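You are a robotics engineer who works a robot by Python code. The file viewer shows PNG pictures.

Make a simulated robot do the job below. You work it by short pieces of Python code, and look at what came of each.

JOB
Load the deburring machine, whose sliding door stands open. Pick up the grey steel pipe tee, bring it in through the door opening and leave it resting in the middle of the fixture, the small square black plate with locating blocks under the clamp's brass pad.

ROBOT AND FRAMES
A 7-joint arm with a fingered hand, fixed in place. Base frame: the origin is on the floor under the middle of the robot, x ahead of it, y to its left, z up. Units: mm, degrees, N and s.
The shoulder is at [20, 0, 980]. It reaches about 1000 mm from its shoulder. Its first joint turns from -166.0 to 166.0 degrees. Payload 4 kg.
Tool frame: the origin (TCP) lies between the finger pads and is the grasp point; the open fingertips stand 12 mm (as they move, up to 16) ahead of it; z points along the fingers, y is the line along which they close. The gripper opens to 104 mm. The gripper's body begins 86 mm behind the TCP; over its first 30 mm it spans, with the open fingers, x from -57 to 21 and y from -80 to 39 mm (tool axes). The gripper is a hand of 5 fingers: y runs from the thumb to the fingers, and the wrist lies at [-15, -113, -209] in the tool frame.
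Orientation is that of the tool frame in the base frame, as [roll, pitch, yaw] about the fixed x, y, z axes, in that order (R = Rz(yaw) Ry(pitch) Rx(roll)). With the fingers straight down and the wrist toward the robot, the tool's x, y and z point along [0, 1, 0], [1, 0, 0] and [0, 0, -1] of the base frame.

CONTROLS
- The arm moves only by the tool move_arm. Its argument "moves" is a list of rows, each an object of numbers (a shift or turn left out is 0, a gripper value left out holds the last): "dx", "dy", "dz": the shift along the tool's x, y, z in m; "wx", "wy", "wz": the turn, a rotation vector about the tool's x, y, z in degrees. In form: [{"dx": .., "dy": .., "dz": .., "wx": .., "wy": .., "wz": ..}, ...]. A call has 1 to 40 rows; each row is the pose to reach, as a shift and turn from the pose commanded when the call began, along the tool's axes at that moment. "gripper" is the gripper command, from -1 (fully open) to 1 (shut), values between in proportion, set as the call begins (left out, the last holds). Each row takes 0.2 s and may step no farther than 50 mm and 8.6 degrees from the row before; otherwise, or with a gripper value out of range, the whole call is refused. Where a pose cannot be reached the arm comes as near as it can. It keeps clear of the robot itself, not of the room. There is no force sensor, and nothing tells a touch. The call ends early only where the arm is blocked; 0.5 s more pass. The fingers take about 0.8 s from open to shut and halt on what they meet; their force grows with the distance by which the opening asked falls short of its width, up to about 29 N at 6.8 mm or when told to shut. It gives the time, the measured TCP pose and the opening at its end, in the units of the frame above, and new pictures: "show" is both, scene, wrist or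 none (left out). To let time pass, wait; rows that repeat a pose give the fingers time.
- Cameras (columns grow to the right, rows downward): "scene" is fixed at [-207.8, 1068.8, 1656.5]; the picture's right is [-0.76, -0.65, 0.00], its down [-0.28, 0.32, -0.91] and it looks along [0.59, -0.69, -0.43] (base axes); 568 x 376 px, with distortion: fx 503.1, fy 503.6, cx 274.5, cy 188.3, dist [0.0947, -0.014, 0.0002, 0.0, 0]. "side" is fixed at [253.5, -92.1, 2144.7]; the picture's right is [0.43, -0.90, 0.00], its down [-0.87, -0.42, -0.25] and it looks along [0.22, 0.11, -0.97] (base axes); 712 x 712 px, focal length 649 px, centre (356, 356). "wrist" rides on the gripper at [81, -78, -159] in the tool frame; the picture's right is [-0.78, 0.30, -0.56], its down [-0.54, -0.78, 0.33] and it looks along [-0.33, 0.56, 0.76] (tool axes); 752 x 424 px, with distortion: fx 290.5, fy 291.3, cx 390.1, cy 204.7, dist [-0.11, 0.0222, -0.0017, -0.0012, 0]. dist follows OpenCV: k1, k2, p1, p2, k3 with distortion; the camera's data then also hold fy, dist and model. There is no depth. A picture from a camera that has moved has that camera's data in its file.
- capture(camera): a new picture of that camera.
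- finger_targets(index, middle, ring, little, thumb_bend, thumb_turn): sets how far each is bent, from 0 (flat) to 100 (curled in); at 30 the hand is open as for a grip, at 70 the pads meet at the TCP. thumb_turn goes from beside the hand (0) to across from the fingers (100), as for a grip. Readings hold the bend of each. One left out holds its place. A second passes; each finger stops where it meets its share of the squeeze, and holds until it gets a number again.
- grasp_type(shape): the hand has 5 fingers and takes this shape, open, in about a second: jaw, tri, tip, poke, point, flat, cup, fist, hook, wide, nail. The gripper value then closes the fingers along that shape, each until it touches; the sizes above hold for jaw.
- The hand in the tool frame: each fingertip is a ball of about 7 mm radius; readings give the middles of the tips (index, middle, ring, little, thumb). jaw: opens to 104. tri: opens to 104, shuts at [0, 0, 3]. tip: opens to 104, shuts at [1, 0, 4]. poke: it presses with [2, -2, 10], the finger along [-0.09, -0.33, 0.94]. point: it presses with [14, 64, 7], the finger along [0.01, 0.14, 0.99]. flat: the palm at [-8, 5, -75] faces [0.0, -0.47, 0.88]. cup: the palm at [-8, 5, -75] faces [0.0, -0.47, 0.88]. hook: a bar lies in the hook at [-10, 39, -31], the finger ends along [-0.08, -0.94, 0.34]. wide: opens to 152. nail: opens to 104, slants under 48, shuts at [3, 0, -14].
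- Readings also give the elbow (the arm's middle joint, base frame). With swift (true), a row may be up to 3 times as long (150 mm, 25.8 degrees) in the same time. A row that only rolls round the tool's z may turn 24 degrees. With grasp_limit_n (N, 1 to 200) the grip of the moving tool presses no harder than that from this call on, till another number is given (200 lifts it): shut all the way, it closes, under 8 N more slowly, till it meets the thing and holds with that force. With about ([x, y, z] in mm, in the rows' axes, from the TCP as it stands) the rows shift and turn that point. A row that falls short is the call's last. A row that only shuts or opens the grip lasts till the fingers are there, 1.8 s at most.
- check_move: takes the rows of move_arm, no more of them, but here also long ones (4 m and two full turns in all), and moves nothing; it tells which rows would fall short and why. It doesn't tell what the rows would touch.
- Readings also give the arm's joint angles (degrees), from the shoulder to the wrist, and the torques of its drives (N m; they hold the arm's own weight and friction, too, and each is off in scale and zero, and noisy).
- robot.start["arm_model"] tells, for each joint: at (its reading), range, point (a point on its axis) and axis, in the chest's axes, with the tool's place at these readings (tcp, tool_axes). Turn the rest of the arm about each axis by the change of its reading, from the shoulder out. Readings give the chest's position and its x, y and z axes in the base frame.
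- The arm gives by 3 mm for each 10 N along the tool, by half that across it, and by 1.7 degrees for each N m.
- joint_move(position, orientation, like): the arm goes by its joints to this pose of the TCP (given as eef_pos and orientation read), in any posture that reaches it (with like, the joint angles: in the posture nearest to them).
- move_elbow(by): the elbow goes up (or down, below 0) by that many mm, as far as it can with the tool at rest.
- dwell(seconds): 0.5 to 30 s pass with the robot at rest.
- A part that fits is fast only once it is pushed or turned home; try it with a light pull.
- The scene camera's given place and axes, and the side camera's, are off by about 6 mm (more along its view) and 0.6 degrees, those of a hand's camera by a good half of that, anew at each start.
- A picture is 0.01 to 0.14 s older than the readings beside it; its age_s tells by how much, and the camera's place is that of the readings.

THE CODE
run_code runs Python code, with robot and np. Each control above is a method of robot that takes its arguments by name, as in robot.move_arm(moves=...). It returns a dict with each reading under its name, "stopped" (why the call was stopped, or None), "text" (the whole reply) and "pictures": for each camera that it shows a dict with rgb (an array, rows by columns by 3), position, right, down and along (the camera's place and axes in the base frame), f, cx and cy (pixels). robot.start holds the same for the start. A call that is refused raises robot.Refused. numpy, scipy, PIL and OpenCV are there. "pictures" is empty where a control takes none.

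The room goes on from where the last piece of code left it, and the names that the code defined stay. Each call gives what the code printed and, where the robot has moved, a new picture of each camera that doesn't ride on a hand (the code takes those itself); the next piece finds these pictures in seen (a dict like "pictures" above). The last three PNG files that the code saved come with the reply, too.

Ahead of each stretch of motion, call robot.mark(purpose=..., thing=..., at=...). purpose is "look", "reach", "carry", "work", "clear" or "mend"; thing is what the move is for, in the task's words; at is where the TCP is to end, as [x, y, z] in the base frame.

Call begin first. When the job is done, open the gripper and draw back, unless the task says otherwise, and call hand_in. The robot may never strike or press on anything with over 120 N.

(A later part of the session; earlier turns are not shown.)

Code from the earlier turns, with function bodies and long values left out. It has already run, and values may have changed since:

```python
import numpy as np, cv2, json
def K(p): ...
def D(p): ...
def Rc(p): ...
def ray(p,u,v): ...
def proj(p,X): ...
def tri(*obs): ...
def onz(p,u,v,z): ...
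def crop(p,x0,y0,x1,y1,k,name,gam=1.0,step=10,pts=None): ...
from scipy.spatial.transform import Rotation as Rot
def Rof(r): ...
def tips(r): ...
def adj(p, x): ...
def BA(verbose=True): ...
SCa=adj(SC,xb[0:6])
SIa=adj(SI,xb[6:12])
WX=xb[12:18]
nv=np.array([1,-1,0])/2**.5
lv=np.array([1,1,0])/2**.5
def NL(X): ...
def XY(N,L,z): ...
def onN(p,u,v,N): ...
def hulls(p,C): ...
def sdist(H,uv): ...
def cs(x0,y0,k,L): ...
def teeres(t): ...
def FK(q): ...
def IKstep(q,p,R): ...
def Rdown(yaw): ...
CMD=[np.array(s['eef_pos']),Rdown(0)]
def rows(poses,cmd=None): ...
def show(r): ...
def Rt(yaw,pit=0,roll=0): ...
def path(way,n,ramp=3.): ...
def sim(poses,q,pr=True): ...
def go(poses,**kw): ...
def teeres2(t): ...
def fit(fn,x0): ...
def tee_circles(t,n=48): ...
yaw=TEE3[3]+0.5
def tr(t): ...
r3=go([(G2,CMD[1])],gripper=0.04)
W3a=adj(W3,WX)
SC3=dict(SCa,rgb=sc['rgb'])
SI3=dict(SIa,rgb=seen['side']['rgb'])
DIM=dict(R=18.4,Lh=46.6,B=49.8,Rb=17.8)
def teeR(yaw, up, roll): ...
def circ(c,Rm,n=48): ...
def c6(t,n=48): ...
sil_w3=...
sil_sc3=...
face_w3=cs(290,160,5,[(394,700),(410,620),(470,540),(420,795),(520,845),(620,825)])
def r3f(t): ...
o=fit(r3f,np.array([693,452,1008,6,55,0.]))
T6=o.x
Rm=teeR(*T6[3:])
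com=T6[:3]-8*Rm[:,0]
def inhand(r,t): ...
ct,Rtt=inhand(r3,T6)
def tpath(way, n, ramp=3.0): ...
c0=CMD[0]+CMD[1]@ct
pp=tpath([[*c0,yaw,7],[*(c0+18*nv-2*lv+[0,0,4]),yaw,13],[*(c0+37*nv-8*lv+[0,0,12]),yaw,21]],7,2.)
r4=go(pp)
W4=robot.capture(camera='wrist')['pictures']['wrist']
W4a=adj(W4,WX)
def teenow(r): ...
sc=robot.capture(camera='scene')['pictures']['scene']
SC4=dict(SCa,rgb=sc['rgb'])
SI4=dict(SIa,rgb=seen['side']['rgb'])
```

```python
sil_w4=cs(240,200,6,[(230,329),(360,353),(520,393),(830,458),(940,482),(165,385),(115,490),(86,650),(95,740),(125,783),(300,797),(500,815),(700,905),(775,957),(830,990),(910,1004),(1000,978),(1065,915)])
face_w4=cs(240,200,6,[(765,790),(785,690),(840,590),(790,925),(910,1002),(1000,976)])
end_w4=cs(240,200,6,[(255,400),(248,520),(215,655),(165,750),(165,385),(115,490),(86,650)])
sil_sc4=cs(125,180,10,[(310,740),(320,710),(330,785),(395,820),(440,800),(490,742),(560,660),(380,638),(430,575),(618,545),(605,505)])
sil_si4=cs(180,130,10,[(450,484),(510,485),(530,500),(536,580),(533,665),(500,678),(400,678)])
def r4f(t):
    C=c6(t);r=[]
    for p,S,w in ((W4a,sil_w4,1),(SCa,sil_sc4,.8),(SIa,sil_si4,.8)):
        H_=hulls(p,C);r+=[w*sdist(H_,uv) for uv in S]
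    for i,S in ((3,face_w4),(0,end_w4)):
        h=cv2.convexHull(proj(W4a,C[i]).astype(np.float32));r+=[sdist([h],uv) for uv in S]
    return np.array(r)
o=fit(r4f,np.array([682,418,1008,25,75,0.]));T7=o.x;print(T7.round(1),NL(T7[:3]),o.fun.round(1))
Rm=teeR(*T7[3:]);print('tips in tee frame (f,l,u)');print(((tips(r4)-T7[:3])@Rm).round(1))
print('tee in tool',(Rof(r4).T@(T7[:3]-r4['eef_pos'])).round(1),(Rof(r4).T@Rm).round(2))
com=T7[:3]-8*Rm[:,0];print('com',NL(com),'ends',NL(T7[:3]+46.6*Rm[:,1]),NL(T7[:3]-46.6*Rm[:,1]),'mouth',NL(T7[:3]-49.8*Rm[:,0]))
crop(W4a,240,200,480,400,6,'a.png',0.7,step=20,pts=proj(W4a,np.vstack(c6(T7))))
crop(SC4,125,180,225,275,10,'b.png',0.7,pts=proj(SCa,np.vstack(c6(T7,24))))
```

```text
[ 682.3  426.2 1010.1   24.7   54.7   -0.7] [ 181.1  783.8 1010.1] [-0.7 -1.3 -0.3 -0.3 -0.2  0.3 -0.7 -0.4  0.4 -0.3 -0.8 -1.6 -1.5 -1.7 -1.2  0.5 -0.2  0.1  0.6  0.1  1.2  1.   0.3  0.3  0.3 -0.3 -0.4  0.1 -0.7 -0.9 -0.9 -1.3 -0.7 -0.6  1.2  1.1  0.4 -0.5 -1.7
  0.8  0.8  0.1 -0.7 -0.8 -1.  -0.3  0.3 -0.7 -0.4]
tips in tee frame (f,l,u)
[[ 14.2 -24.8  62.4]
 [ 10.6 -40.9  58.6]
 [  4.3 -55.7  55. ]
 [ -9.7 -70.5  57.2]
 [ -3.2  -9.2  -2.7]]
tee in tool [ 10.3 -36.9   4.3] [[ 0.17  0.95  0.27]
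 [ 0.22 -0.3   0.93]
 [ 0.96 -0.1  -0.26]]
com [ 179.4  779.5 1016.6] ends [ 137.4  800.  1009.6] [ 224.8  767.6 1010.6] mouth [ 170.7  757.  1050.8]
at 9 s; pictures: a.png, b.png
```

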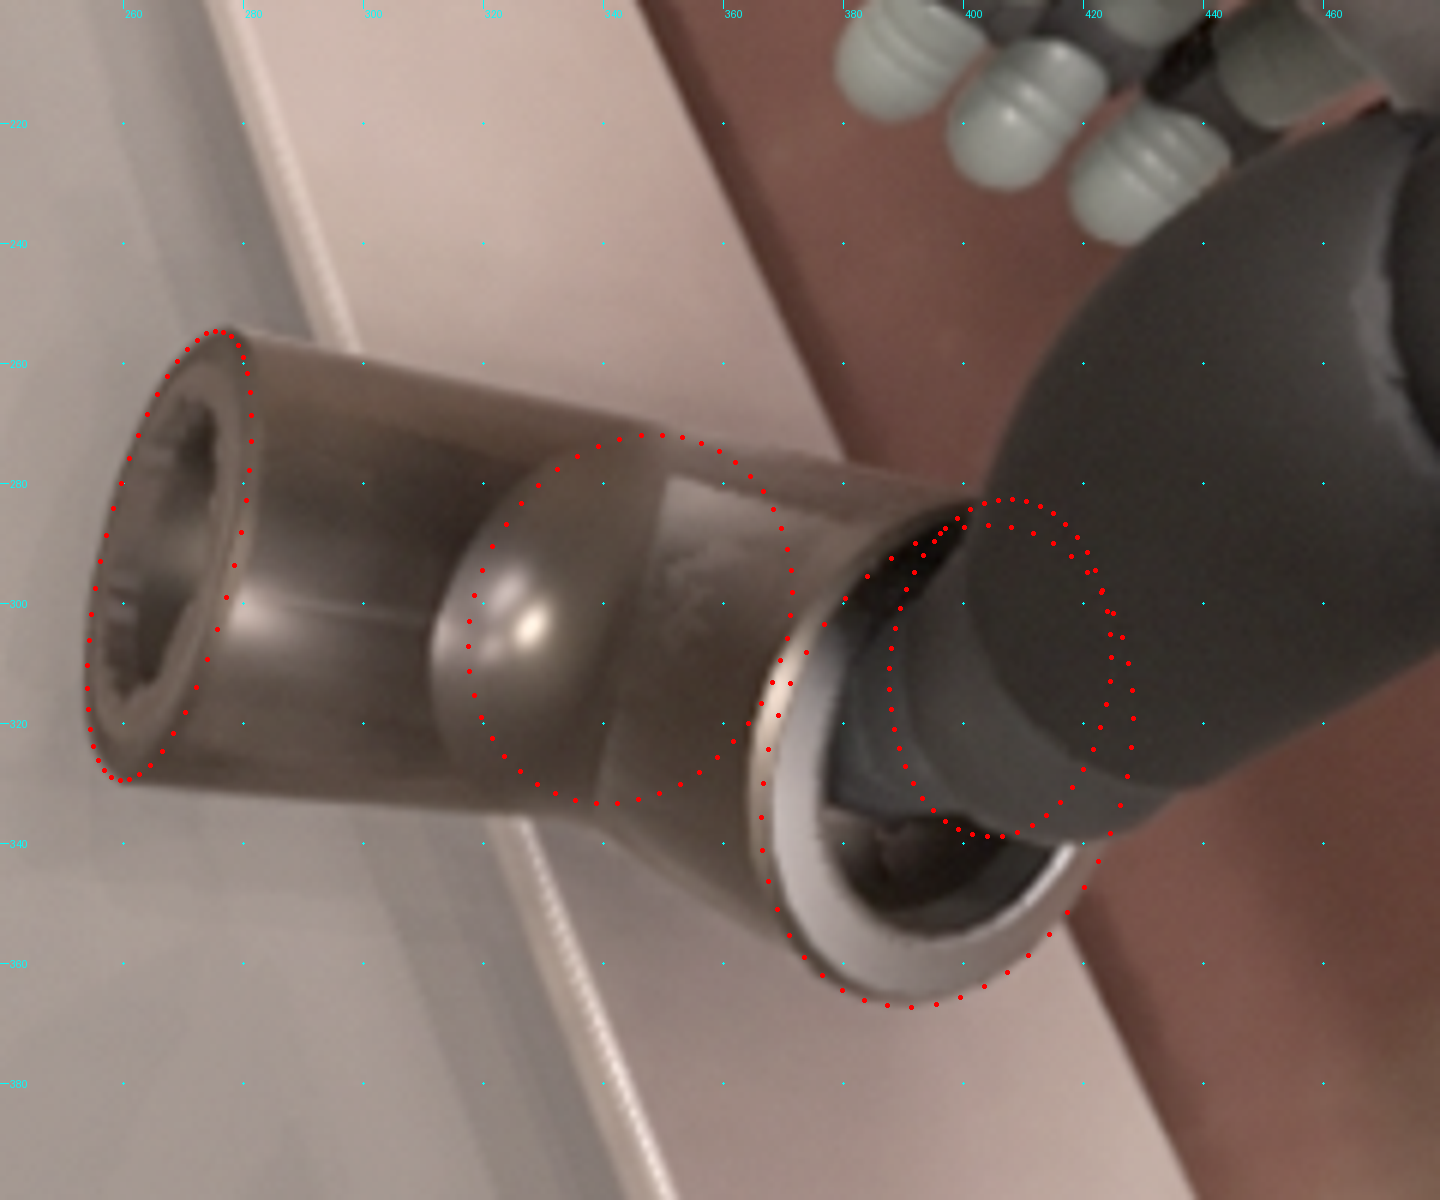

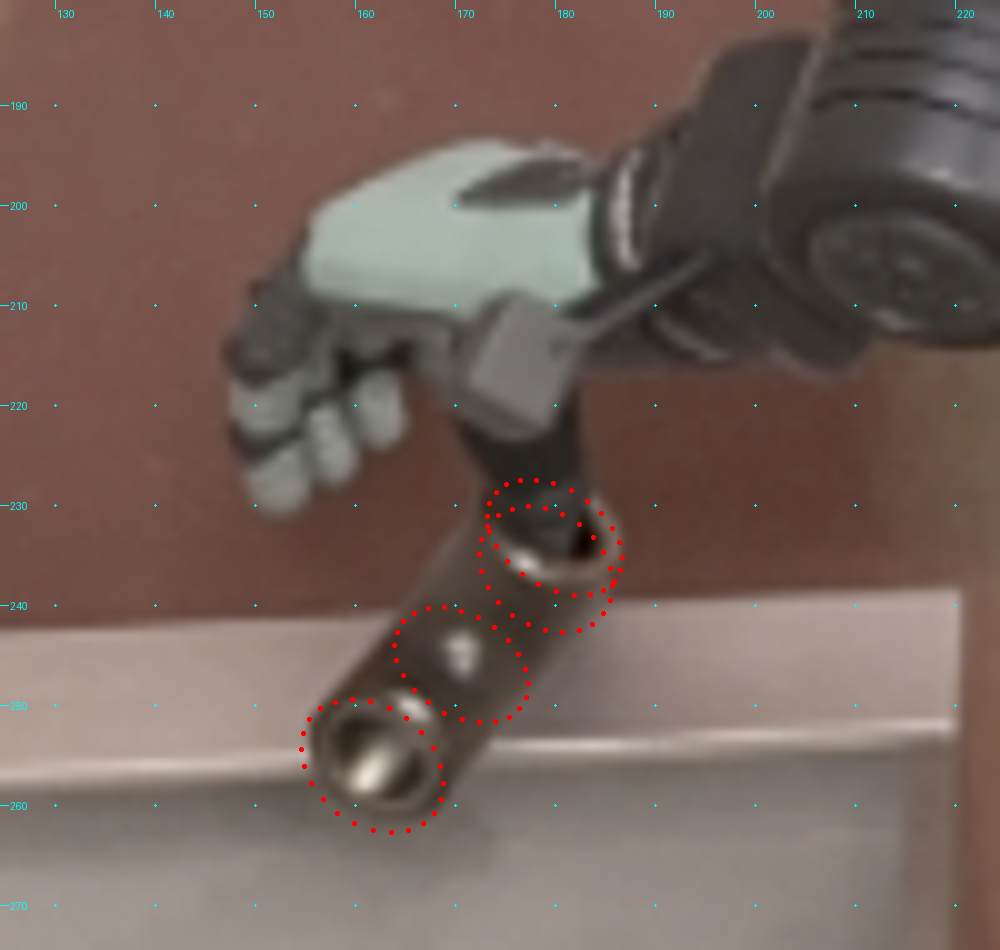

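```python
tt=np.array(r4['fingertips'][4]);tw=CMD[0]+CMD[1]@tt
rd=np.array(r4['eef_pos'])-CMD[0];print(tw,rd)
tw2=tw+np.array([-0.5,2.5,-2.0])+3*nv
pp=[(p-R@tt,R) for p,R in path([[*tw,yaw,21],[*tw2,12,5.5]],6,2.)]
print(robot.check_move(moves=rows(pp))['text']);sim(pp,np.array(r4['joint angles']))
robot.mark(purpose='mend',thing='grey steel pipe tee: pinch it anew',at=[round(float(v)) for v in pp[-1][0]])
r5=go(pp)
def look(r,name,box=(240,170,480,390),k=5,model=None,sbox=(125,180,225,275)):
    w=adj(robot.capture(camera='wrist')['pictures']['wrist'],WX)
    sc=dict(SCa,rgb=robot.capture(camera='scene')['pictures']['scene']['rgb'])
    P_=tips(r) if model is None else np.vstack([tips(r)]+model)
    crop(w,*box,k,'a.png',0.7,step=20,pts=proj(w,P_))
    crop(sc,*sbox,10,'b.png',0.7,pts=proj(sc,P_))
    return w,sc
W5a,SC5=look(r5,'5');print(NL(tips(r5)))
```

```text
[ 683.54581051  416.91409491 1012.28871047] [-1.15516589 -0.88991465 -0.99905502]
every row is in reach
fingertips at the last pose, as now bent (base frame): [[752.0, 436.0, 1015.0], [755.0, 420.0, 1015.0], [758.0, 404.0, 1019.0], [763.0, 389.0, 1033.0], [689.0, 416.0, 1010.0]]
[ 210.   804.8 1027.7] [-53.  51. -39.  53.   1.  31.  33.] elb [ 195.  236. 1223.] [ -28.7  304.4 1222.6] wr [ 111.1  655.9 1185.4] 680
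[ 210.2  806.1 1025.6] [-51.  51. -35.  50.   3.  35.  30.] elb [ 207.  228. 1221.] [ -14.8  307.3 1221.2] wr [ 119.   661.8 1192.1] 689
[ 210.2  807.6 1022.7] [-47.  52. -31.  45.   5.  40.  26.] elb [ 223.  219. 1216.] [   2.6  312.7 1215.9] wr [ 129.5  670.6 1200.3] 702
[ 210.   809.1 1019.7] [-44.  54. -28.  40.   6.  46.  22.] elb [ 240.  213. 1207.] [  19.   319.9 1206.7] wr [ 139.8  680.2 1207.7] 715
[ 209.9  810.1 1017.5] [-42.  55. -26.  35.   8.  51.  20.] elb [ 253.  209. 1197.] [  31.1  326.6 1196.8] wr [ 147.5  688.  1212.6] 725
[ 209.8  810.4 1016.8] [-41.  56. -26.  33.   8.  53.  20.] elb [ 258.  208. 1193.] [  35.2  329.  1192.8] wr [ 150.   690.7 1214.1] 728
{'stopped': None, 'time_s': 10.5, 'eef_pos': [720.7, 424.6, 1015.4], 'orientation': [174.6, 0.2, 102.0], 'opening': 49.3, 'bend': [51.0, 51.0, 51.0, 51.0, 51.0, 100.0], 'fingertips': [[6.0, 31.6, 4.2], [-10.9, 32.1, 3.4], [-27.0, 31.9, -0.3], [-42.9, 35.3, -12.8], [0.4, -33.8, 3.9]], 'joint angles': [-41.1, 56.2, -25.8, 33.0, 8.0, 52.8, 19.5], 'joint torques': [0.14, -26.46, -1.89, -8.51, -0.25, -0.84, 0.09], 'elbow': [259.2, 205.5, 1193.1]} elbow NL [  38.   328.6 1193.1]
err [-0.7 -0.1 -1.4] [-0.22  0.06 -0.  ]
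[[ 221.7  839.8 1014.2]
 [ 236.1  831.  1015.1]
 [ 249.3  821.8 1018.8]
 [ 263.8  815.  1031.6]
 [ 190.9  782.1 1008.3]]
at 11 s; pictures: scene, side, a.png, b.png
```

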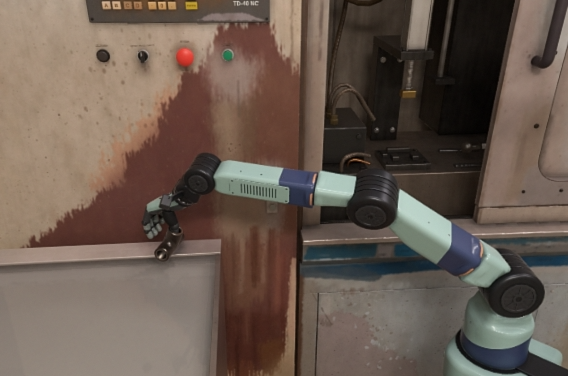

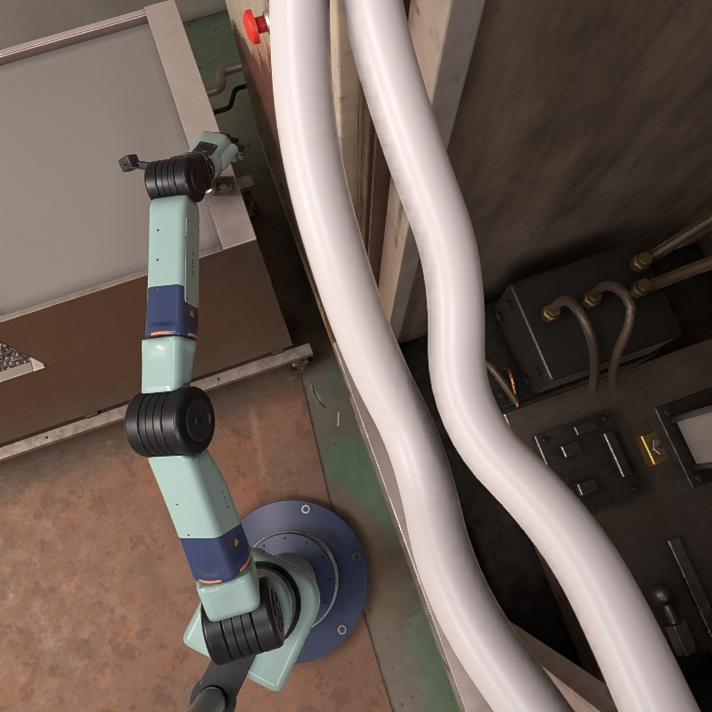

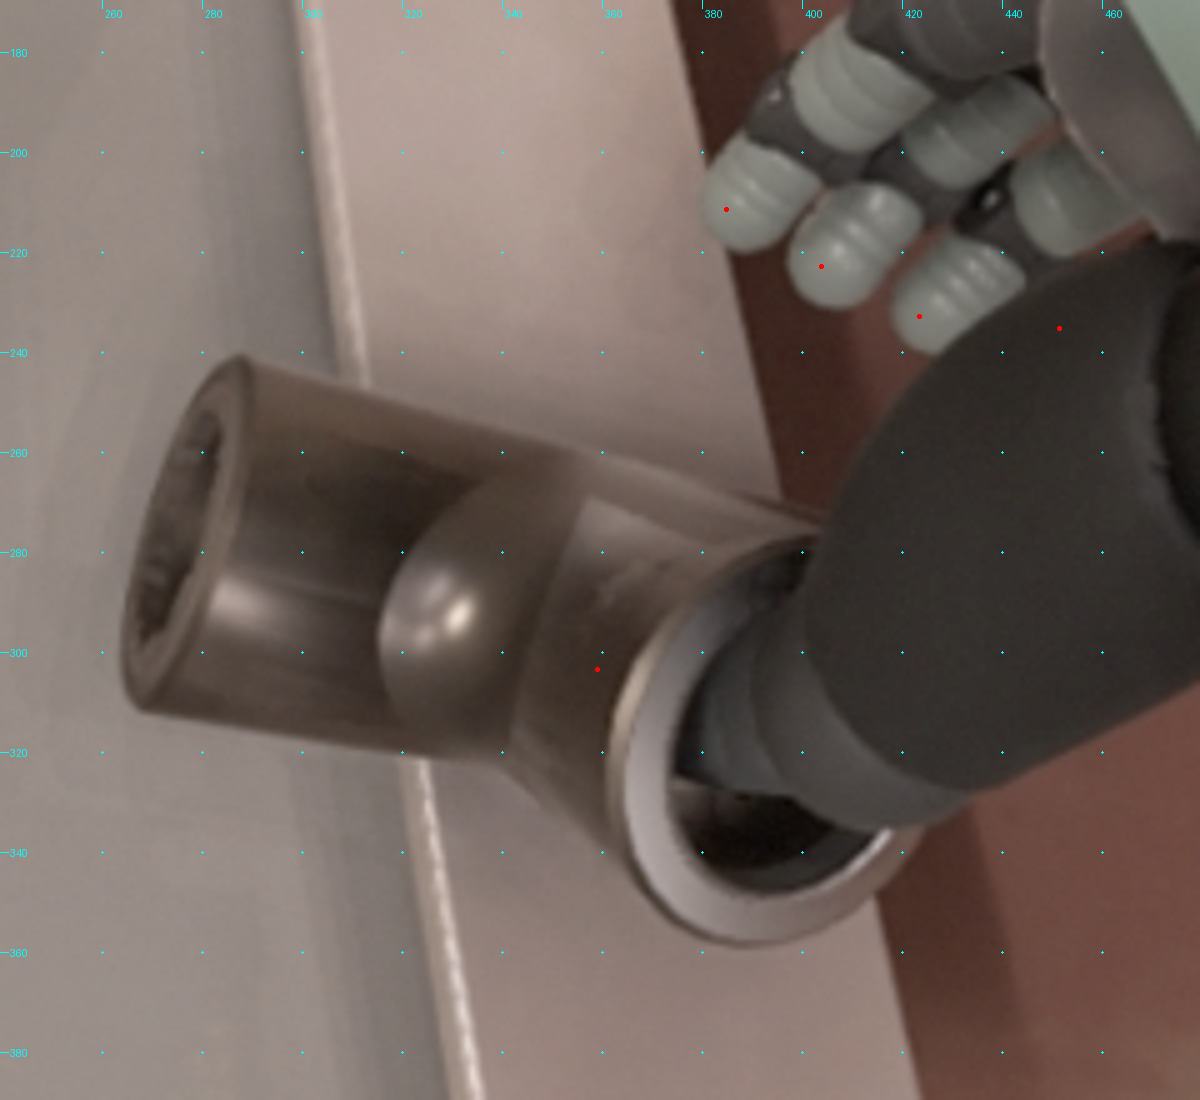

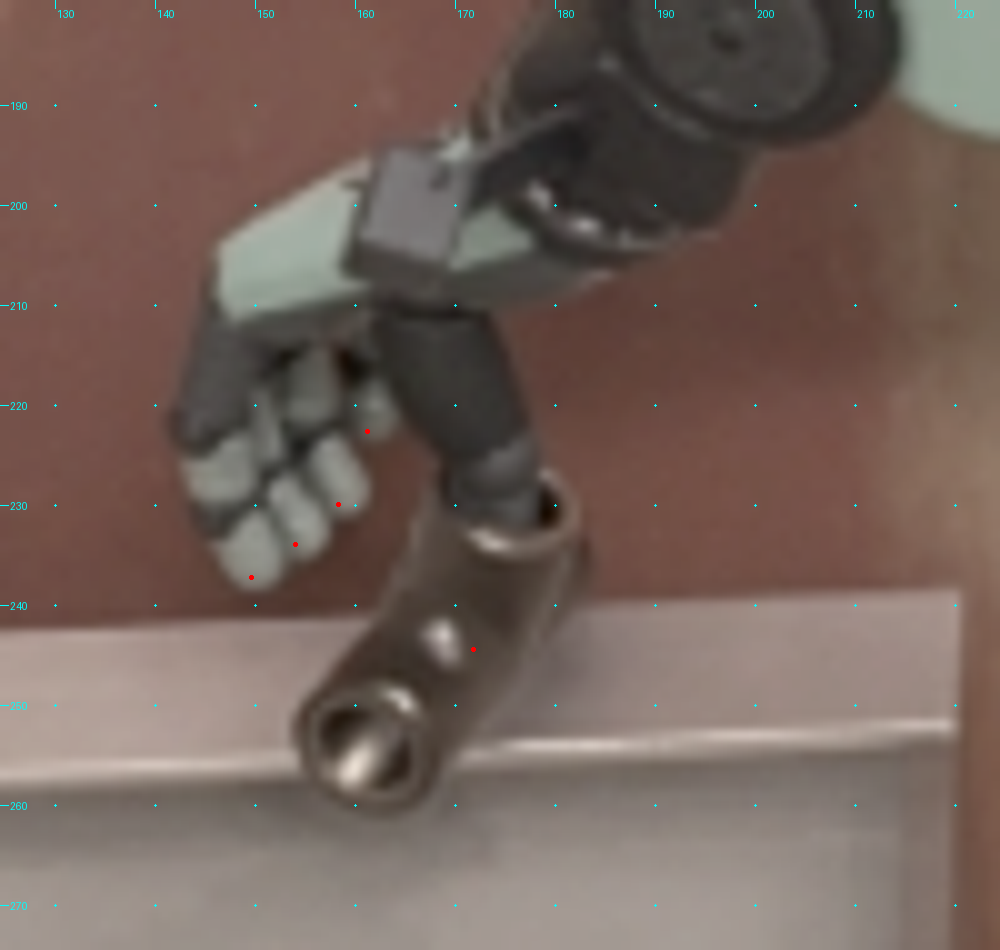

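```python
r6=robot.finger_targets(index=67,middle=67,ring=61,thumb_bend=86);show(r6)
W6a,SC6=look(r6,'6');print(NL(tips(r6)))
```

```text
{'stopped': None, 'time_s': 11.5, 'eef_pos': [720.6, 424.4, 1014.9], 'orientation': [174.7, 0.2, 101.9], 'opening': 13.1, 'bend': [66.0, 67.0, 61.0, 51.0, 64.0, 100.0], 'fingertips': [[5.6, 11.6, 4.2], [-10.9, 10.9, 3.2], [-26.7, 20.8, 0.4], [-42.9, 35.3, -12.8], [2.4, -17.1, 3.0]], 'joint angles': [-41.1, 56.2, -25.8, 33.1, 8.0, 52.8, 19.5], 'joint torques': [-0.13, -27.76, -1.73, -8.7, -0.17, -1.23, 0.08], 'elbow': [259.2, 205.5, 1193.1]} elbow NL [  38.   328.6 1193.1]
[[ 211.3  822.7 1011.8]
 [ 224.7  813.  1012.8]
 [ 243.1  812.4 1016.5]
 [ 263.9  814.7 1031.1]
 [ 198.3  796.9 1010.3]]
at 12 s; pictures: scene, side, a.png, b.png
```

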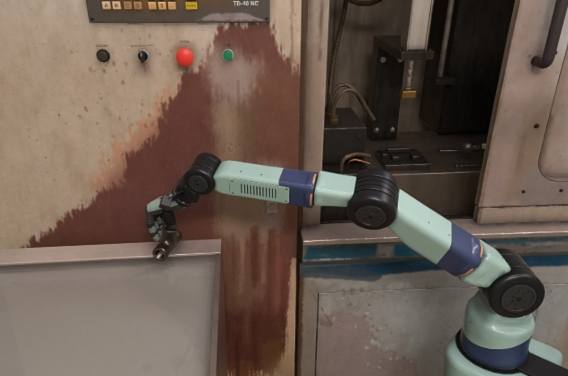

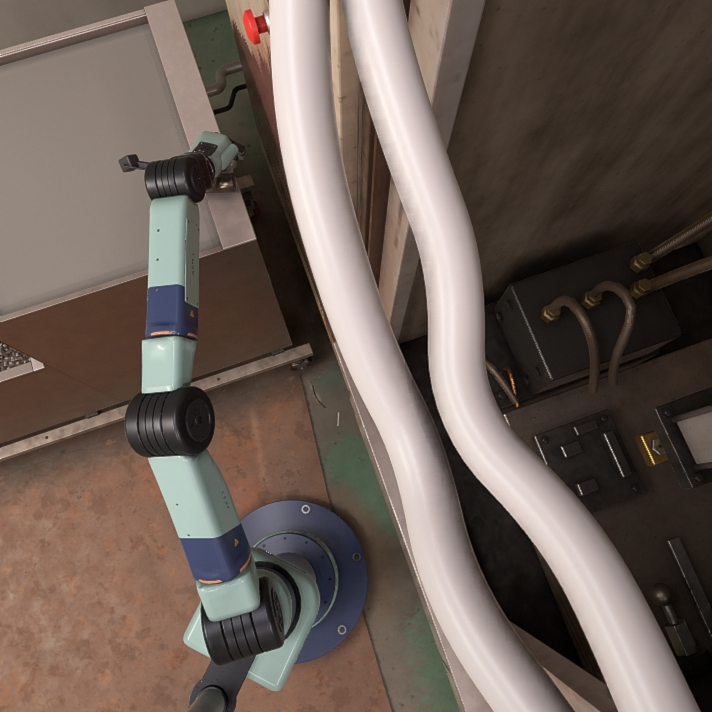

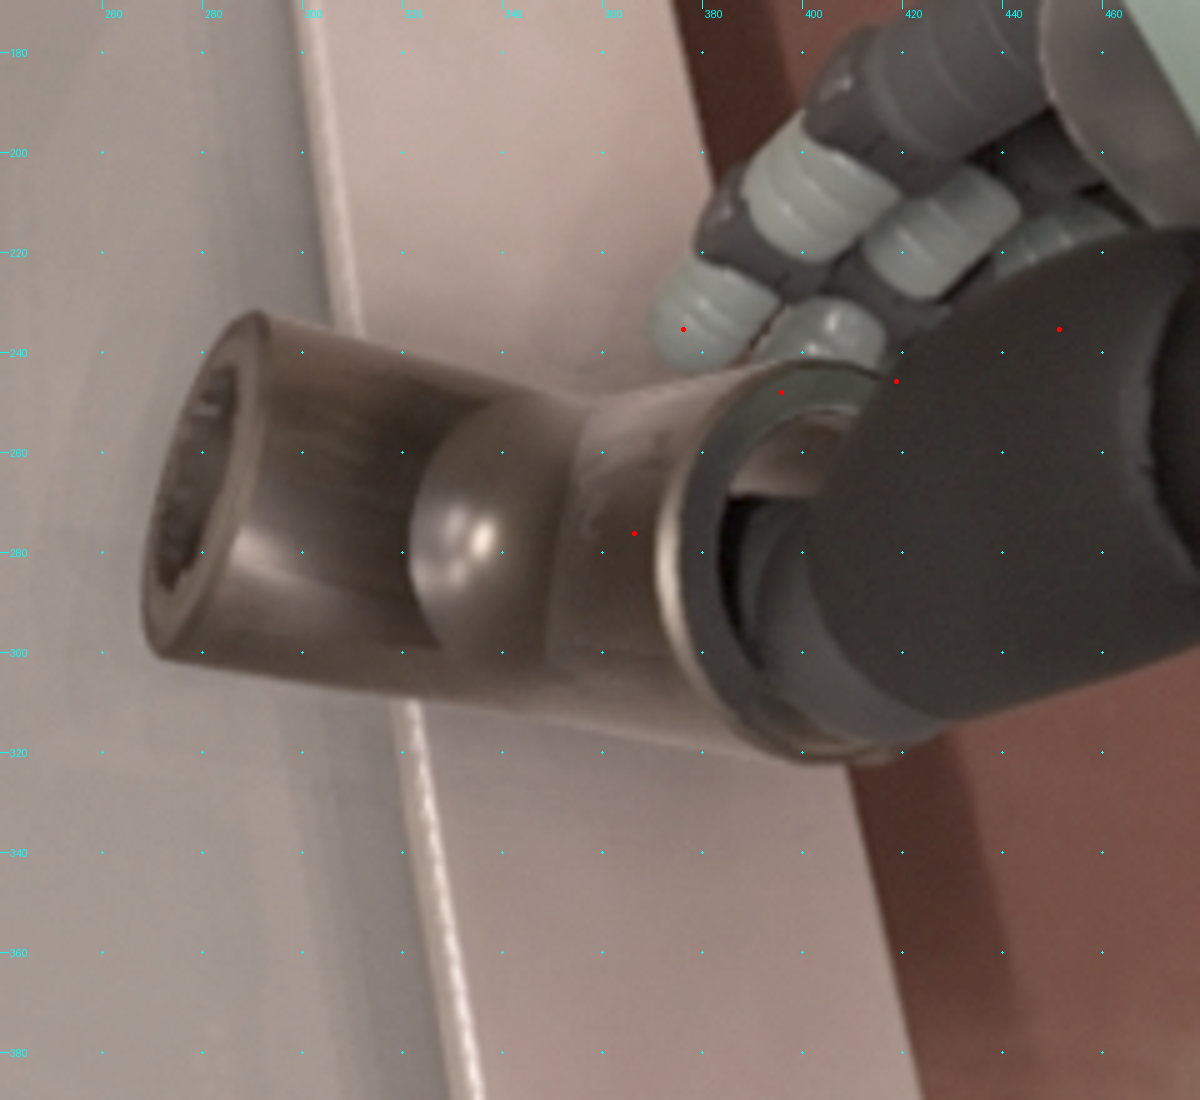

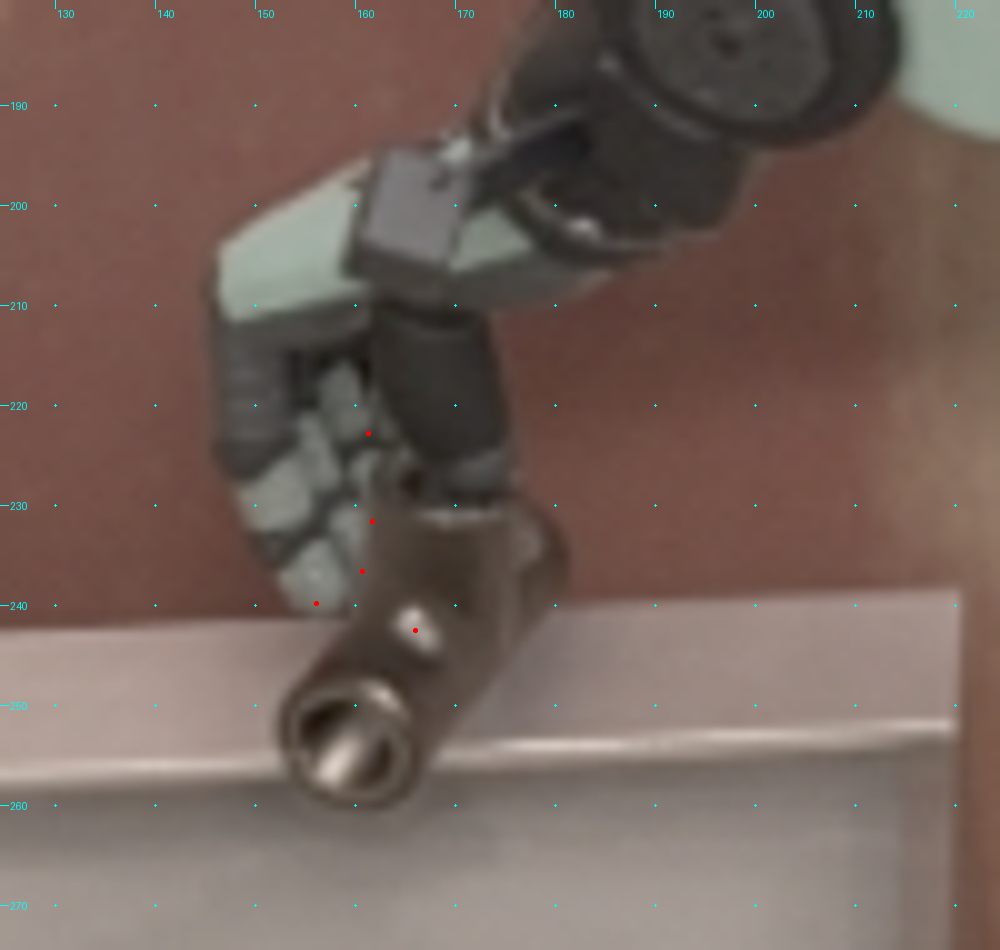

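```python
SI6=dict(SIa,rgb=seen['side']['rgb'])
def fitpose(x0,sils,faces=()):
    def fn(t):
        C=c6(t);r=[]
        for p,S,w in sils:
            H_=hulls(p,C);r+=[w*sdist(H_,uv) for uv in S]
        for p,i,S in faces:
            h=cv2.convexHull(proj(p,C[i]).astype(np.float32));r+=[sdist([h],uv) for uv in S]
        return np.array(r)
    o=fit(fn,np.array(x0,float));print(o.x.round(1),NL(o.x[:3]),'rms',np.sqrt((o.fun**2).mean()).round(2));return o.x
def report(r,T):
    Rm=teeR(*T[3:]);print('tips in tee frame (f,l,u)');print(((tips(r)-T[:3])@Rm).round(1))
    print('tee in tool',(Rof(r).T@(T[:3]-r['eef_pos'])).round(1));print((Rof(r).T@Rm).round(2))
    print('com',NL(T[:3]-8*Rm[:,0]),'ends',NL(T[:3]+46.6*Rm[:,1]),NL(T[:3]-46.6*Rm[:,1]),'mouth',NL(T[:3]-49.8*Rm[:,0]))
w=lambda L:cs(240,170,5,L)
T8=fitpose([695,430,1010,22,90,0],[(W6a,w([(258,311),(400,352),(520,385),(200,362),(160,470),(141,595),(160,657),(300,683),(480,708),(650,385),(740,366),(815,361)]),1),
 (SCa,cs(125,180,10,[(277,725),(295,680),(300,785),(360,810),(410,790),(480,705),(560,600),(568,560),(545,510)]),.8)],
 [(W6a,0,w([(268,380),(250,490),(215,590),(200,362),(160,470),(141,595)])),(W6a,3,w([(657,570),(680,460),(740,385),(815,361),(680,670),(740,735),(820,763)]))])
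report(r6,T8)
crop(W6a,240,170,480,390,5,'a.png',0.7,step=20,pts=proj(W6a,np.vstack(c6(T8))))
crop(SI6,180,120,260,220,10,'b.png',0.7,pts=proj(SIa,np.vstack(c6(T8,24))))
```

```text
[ 696.7  427.3 1009.8   28.    78.4   -1.3] [ 190.5  794.8 1009.8] rms 1.08
tips in tee frame (f,l,u)
[[  4.9 -11.8  32.4]
 [  3.2 -27.4  27.3]
 [  0.9 -45.4  32.7]
 [-11.2 -64.9  43.6]
 [  0.5  -6.9   4.3]]
tee in tool [  7.8 -23.2   3. ]
[[ 0.04  0.96  0.28]
 [ 0.11 -0.28  0.95]
 [ 0.99 -0.01 -0.11]]
com [ 189.8  793.3 1017.6] ends [ 145.9  808.4 1008.7] [ 235.   781.2 1010.9] mouth [ 186.5  785.5 1058.5]
at 12 s; pictures: a.png, b.png
```

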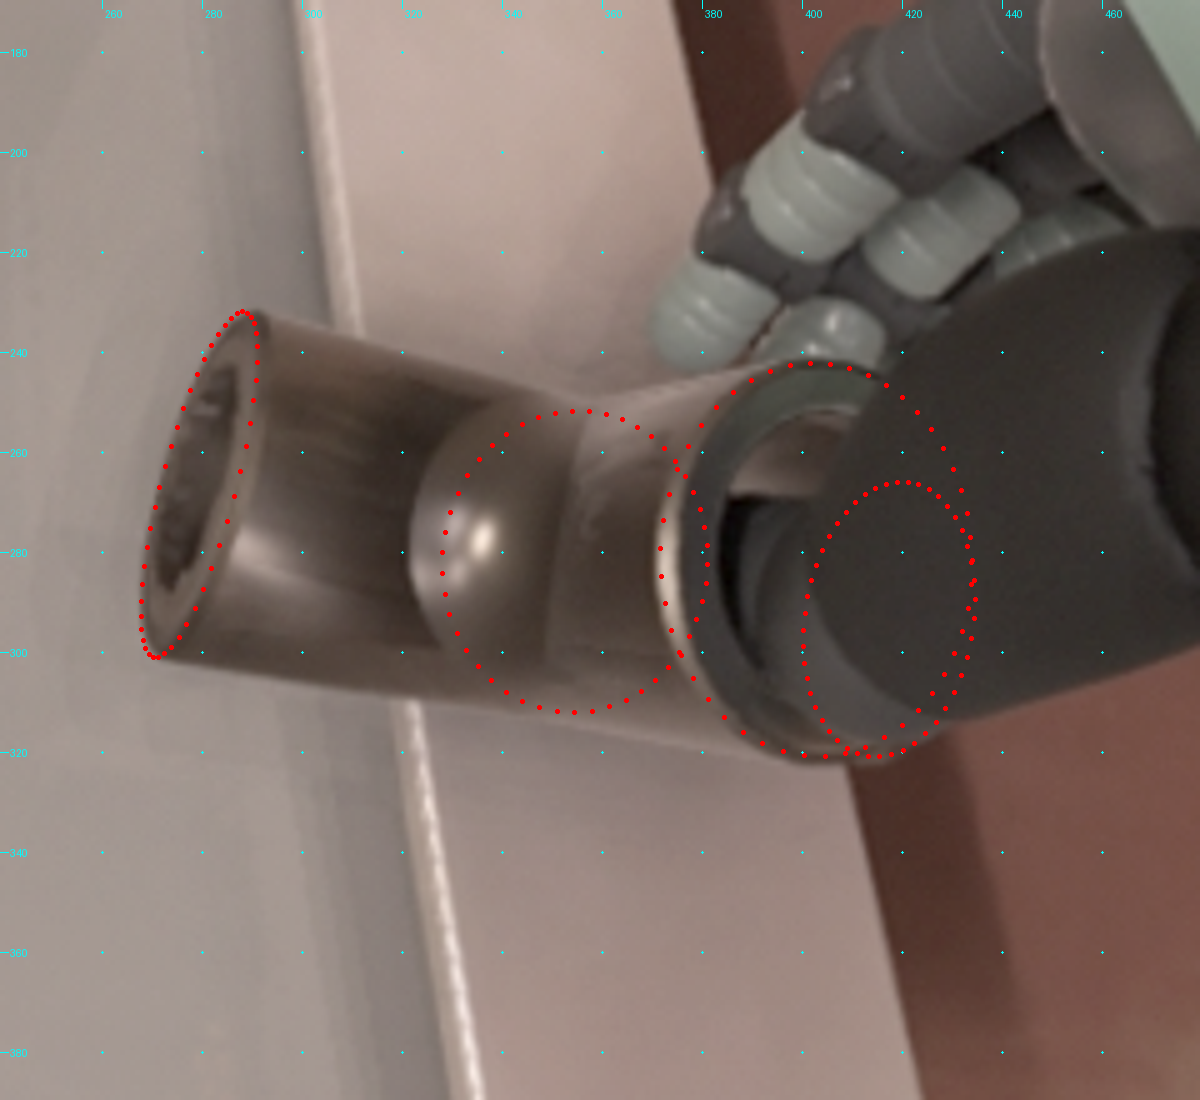

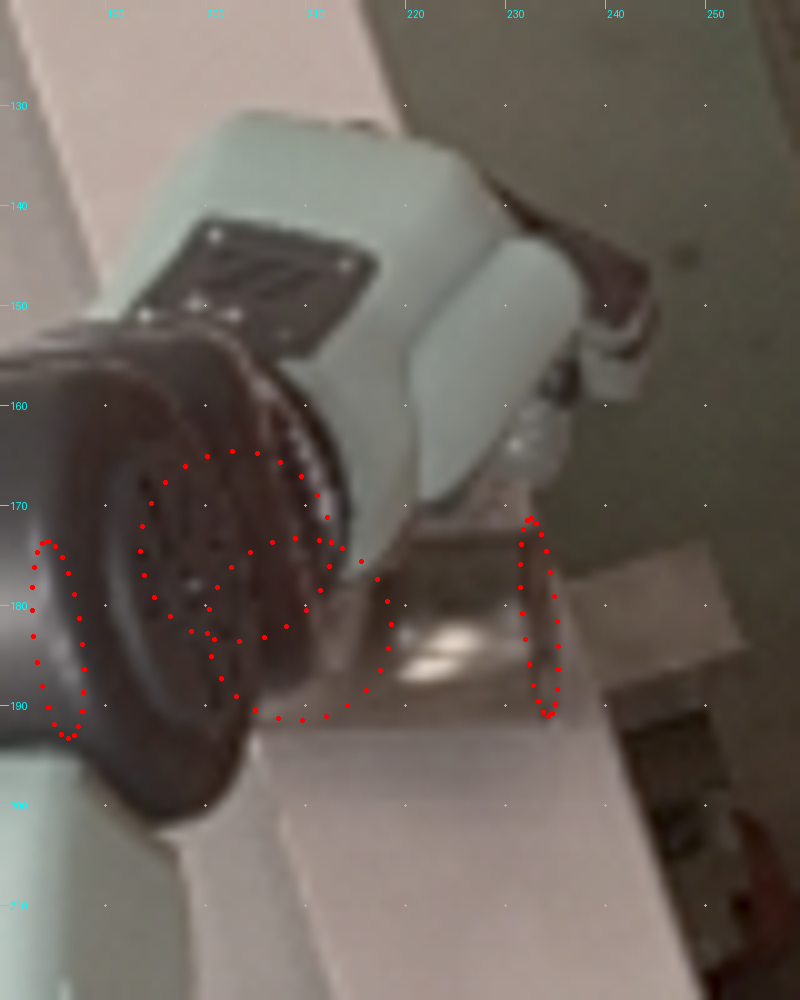

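```python
r7=robot.finger_targets(thumb_bend=86);show(r7)
W7a,SC7=look(r7,'7');print(NL(tips(r7)))
```

```text
{'stopped': None, 'time_s': 12.7, 'eef_pos': [721.5, 423.0, 1016.3], 'orientation': [174.5, 0.4, 102.0], 'opening': 2.5, 'bend': [69.0, 66.0, 61.0, 51.0, 70.0, 100.0], 'fingertips': [[7.5, 10.2, 2.9], [-12.6, 11.3, 5.4], [-26.7, 20.8, 0.4], [-42.9, 35.3, -12.8], [4.3, -6.9, 3.0]], 'joint angles': [-41.2, 56.2, -25.9, 33.1, 7.9, 52.6, 19.4], 'joint torques': [-0.97, -28.16, -1.74, -8.67, -0.05, -0.98, 0.16], 'elbow': [260.0, 209.5, 1190.5]} elbow NL [  35.7  332.  1190.5]
[[ 210.5  822.1 1014.3]
 [ 228.1  812.3 1012.1]
 [ 244.8  812.1 1018.1]
 [ 265.4  814.4 1032.7]
 [ 203.9  806.1 1012.6]]
at 13 s; pictures: scene, side, a.png, b.png
```

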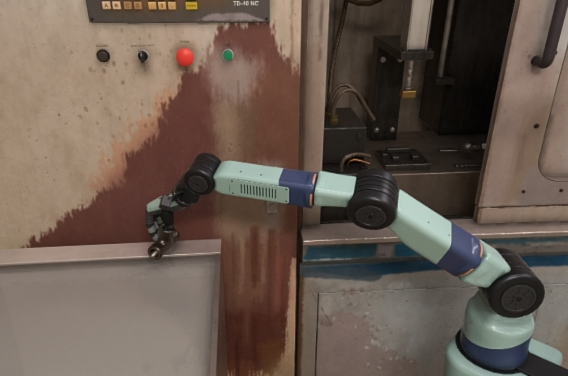

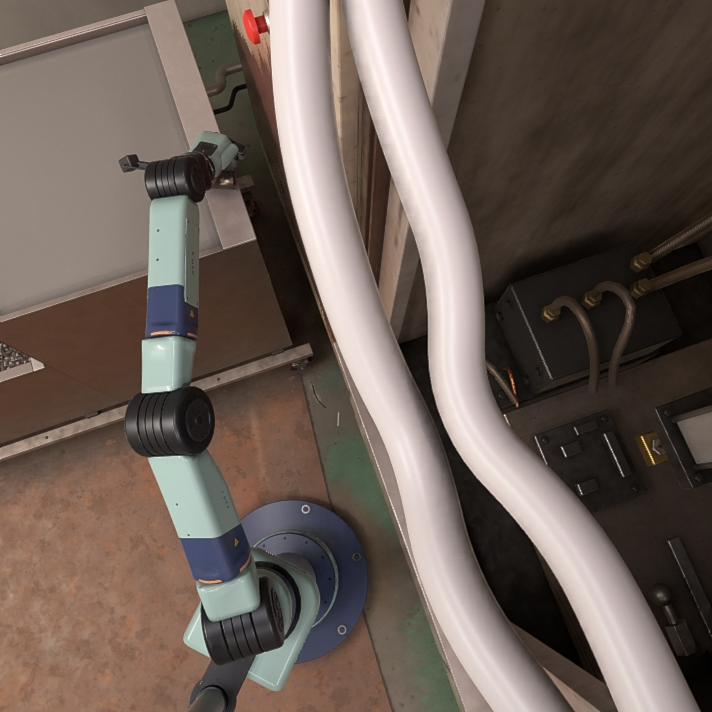

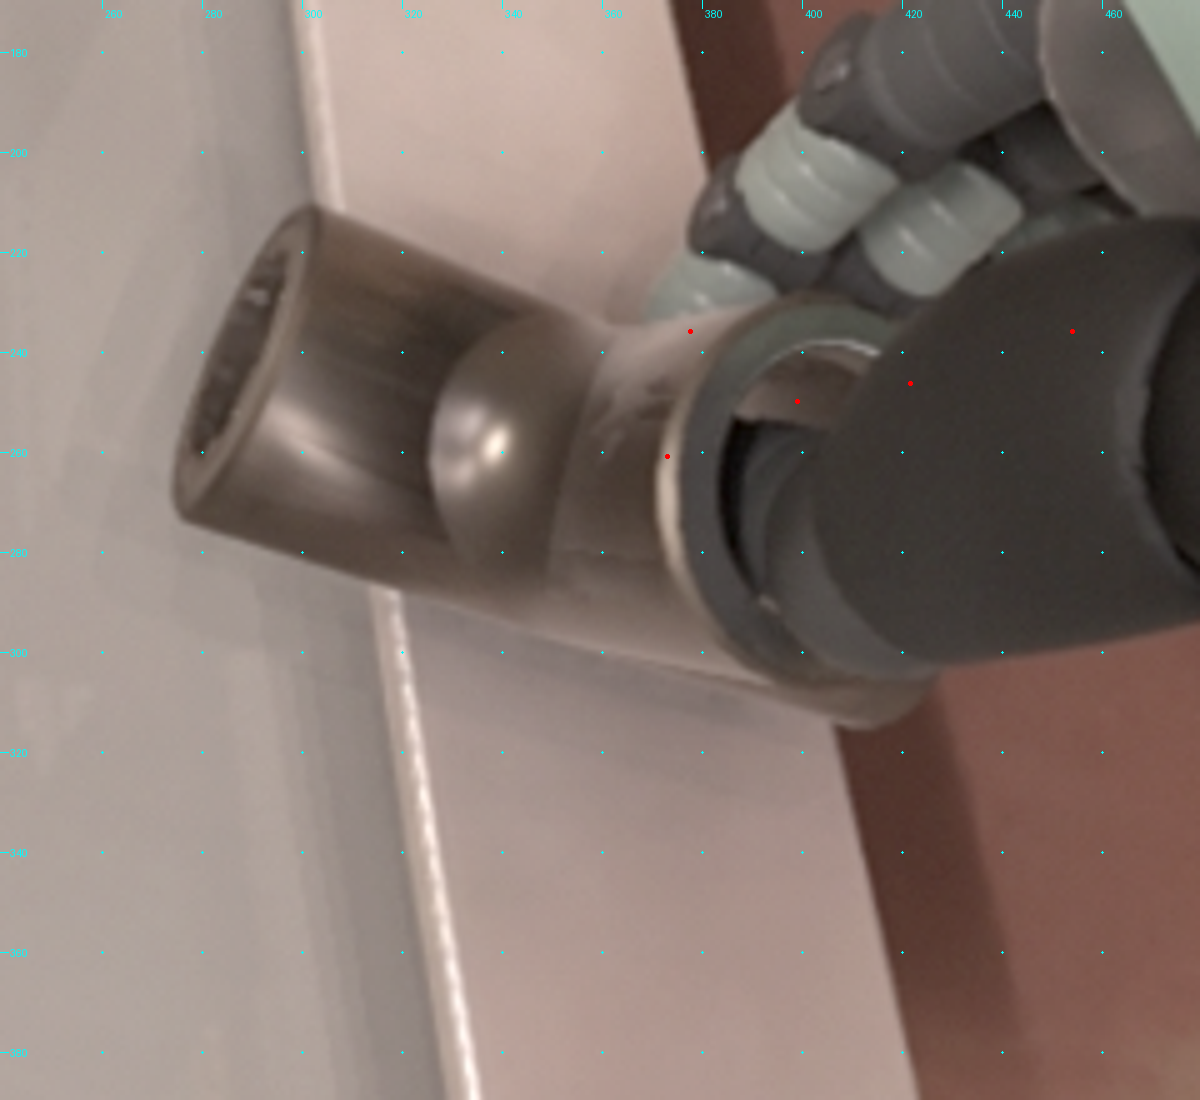

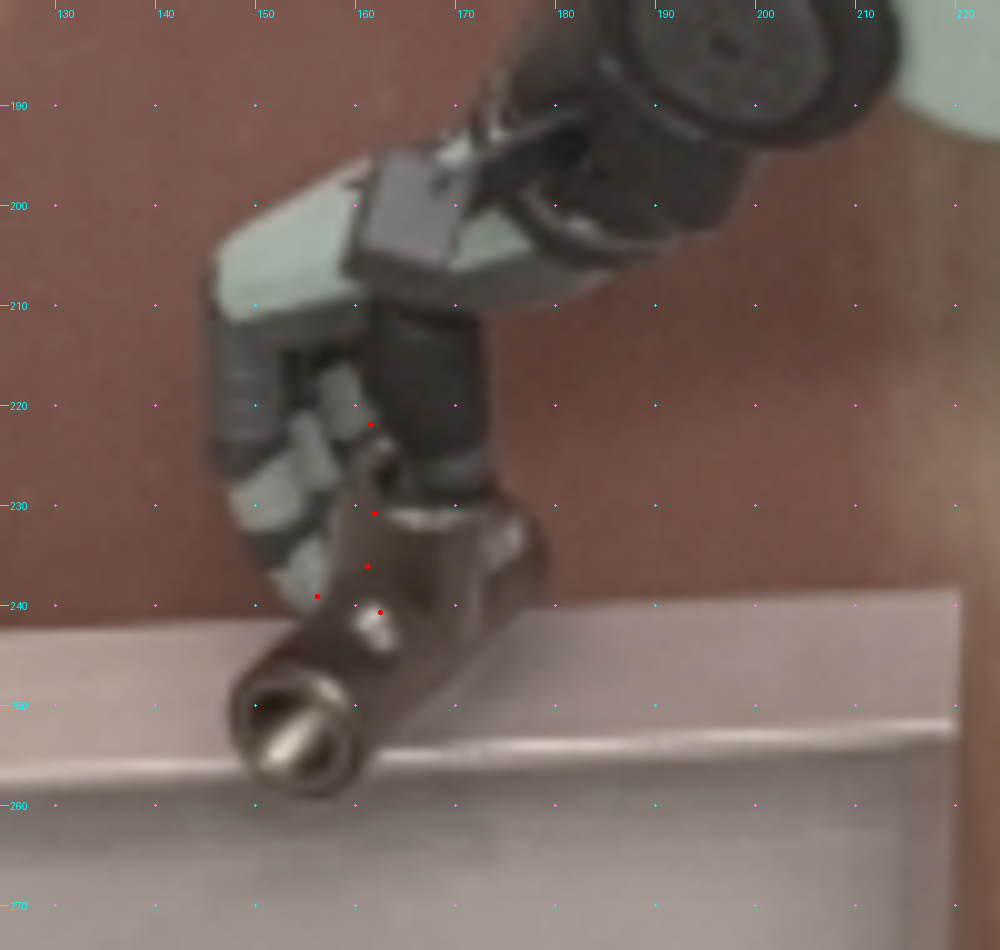

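```python
T9=fitpose([705,430,1010,20,78,0],[(W7a,w([(312,204),(420,250),(530,298),(250,260),(200,370),(172,480),(185,521),(300,561),(480,614),(700,678),(865,729),(925,700),(690,320),(750,305),(820,293)]),1),
 (SCa,cs(125,180,10,[(228,705),(245,662),(255,770),(315,799),(360,778),(440,695),(535,600),(548,560),(525,505)]),.8)],
 [(W7a,0,w([(318,250),(280,370),(225,480),(250,260),(200,370),(172,480)])),(W7a,3,w([(657,490),(680,395),(740,318),(820,293),(680,590),(740,660),(820,690)]))])
report(r7,T9)
crop(W7a,240,170,480,390,5,'a.png',0.7,step=20,pts=proj(W7a,np.vstack(c6(T9))))
```

```text
[ 704.5  431.  1012.    21.5   75.2   -1.5] [ 193.4  802.9 1012. ] rms 0.94
tips in tee frame (f,l,u)
[[  4.2  -8.1  24.1]
 [  6.3 -28.1  21.5]
 [  2.6 -43.6  29.2]
 [ -8.5 -62.   42.8]
 [  1.4  -8.4   7. ]]
tee in tool [ 11.4 -15.3   2.8]
[[ 0.02  0.99  0.16]
 [ 0.16 -0.17  0.97]
 [ 0.99  0.   -0.16]]
com [ 192.4  801.1 1019.7] ends [ 150.7  821.5 1010.8] [ 236.1  784.4 1013.2] mouth [ 187.2  791.8 1060.1]
at 13 s; pictures: a.png
```

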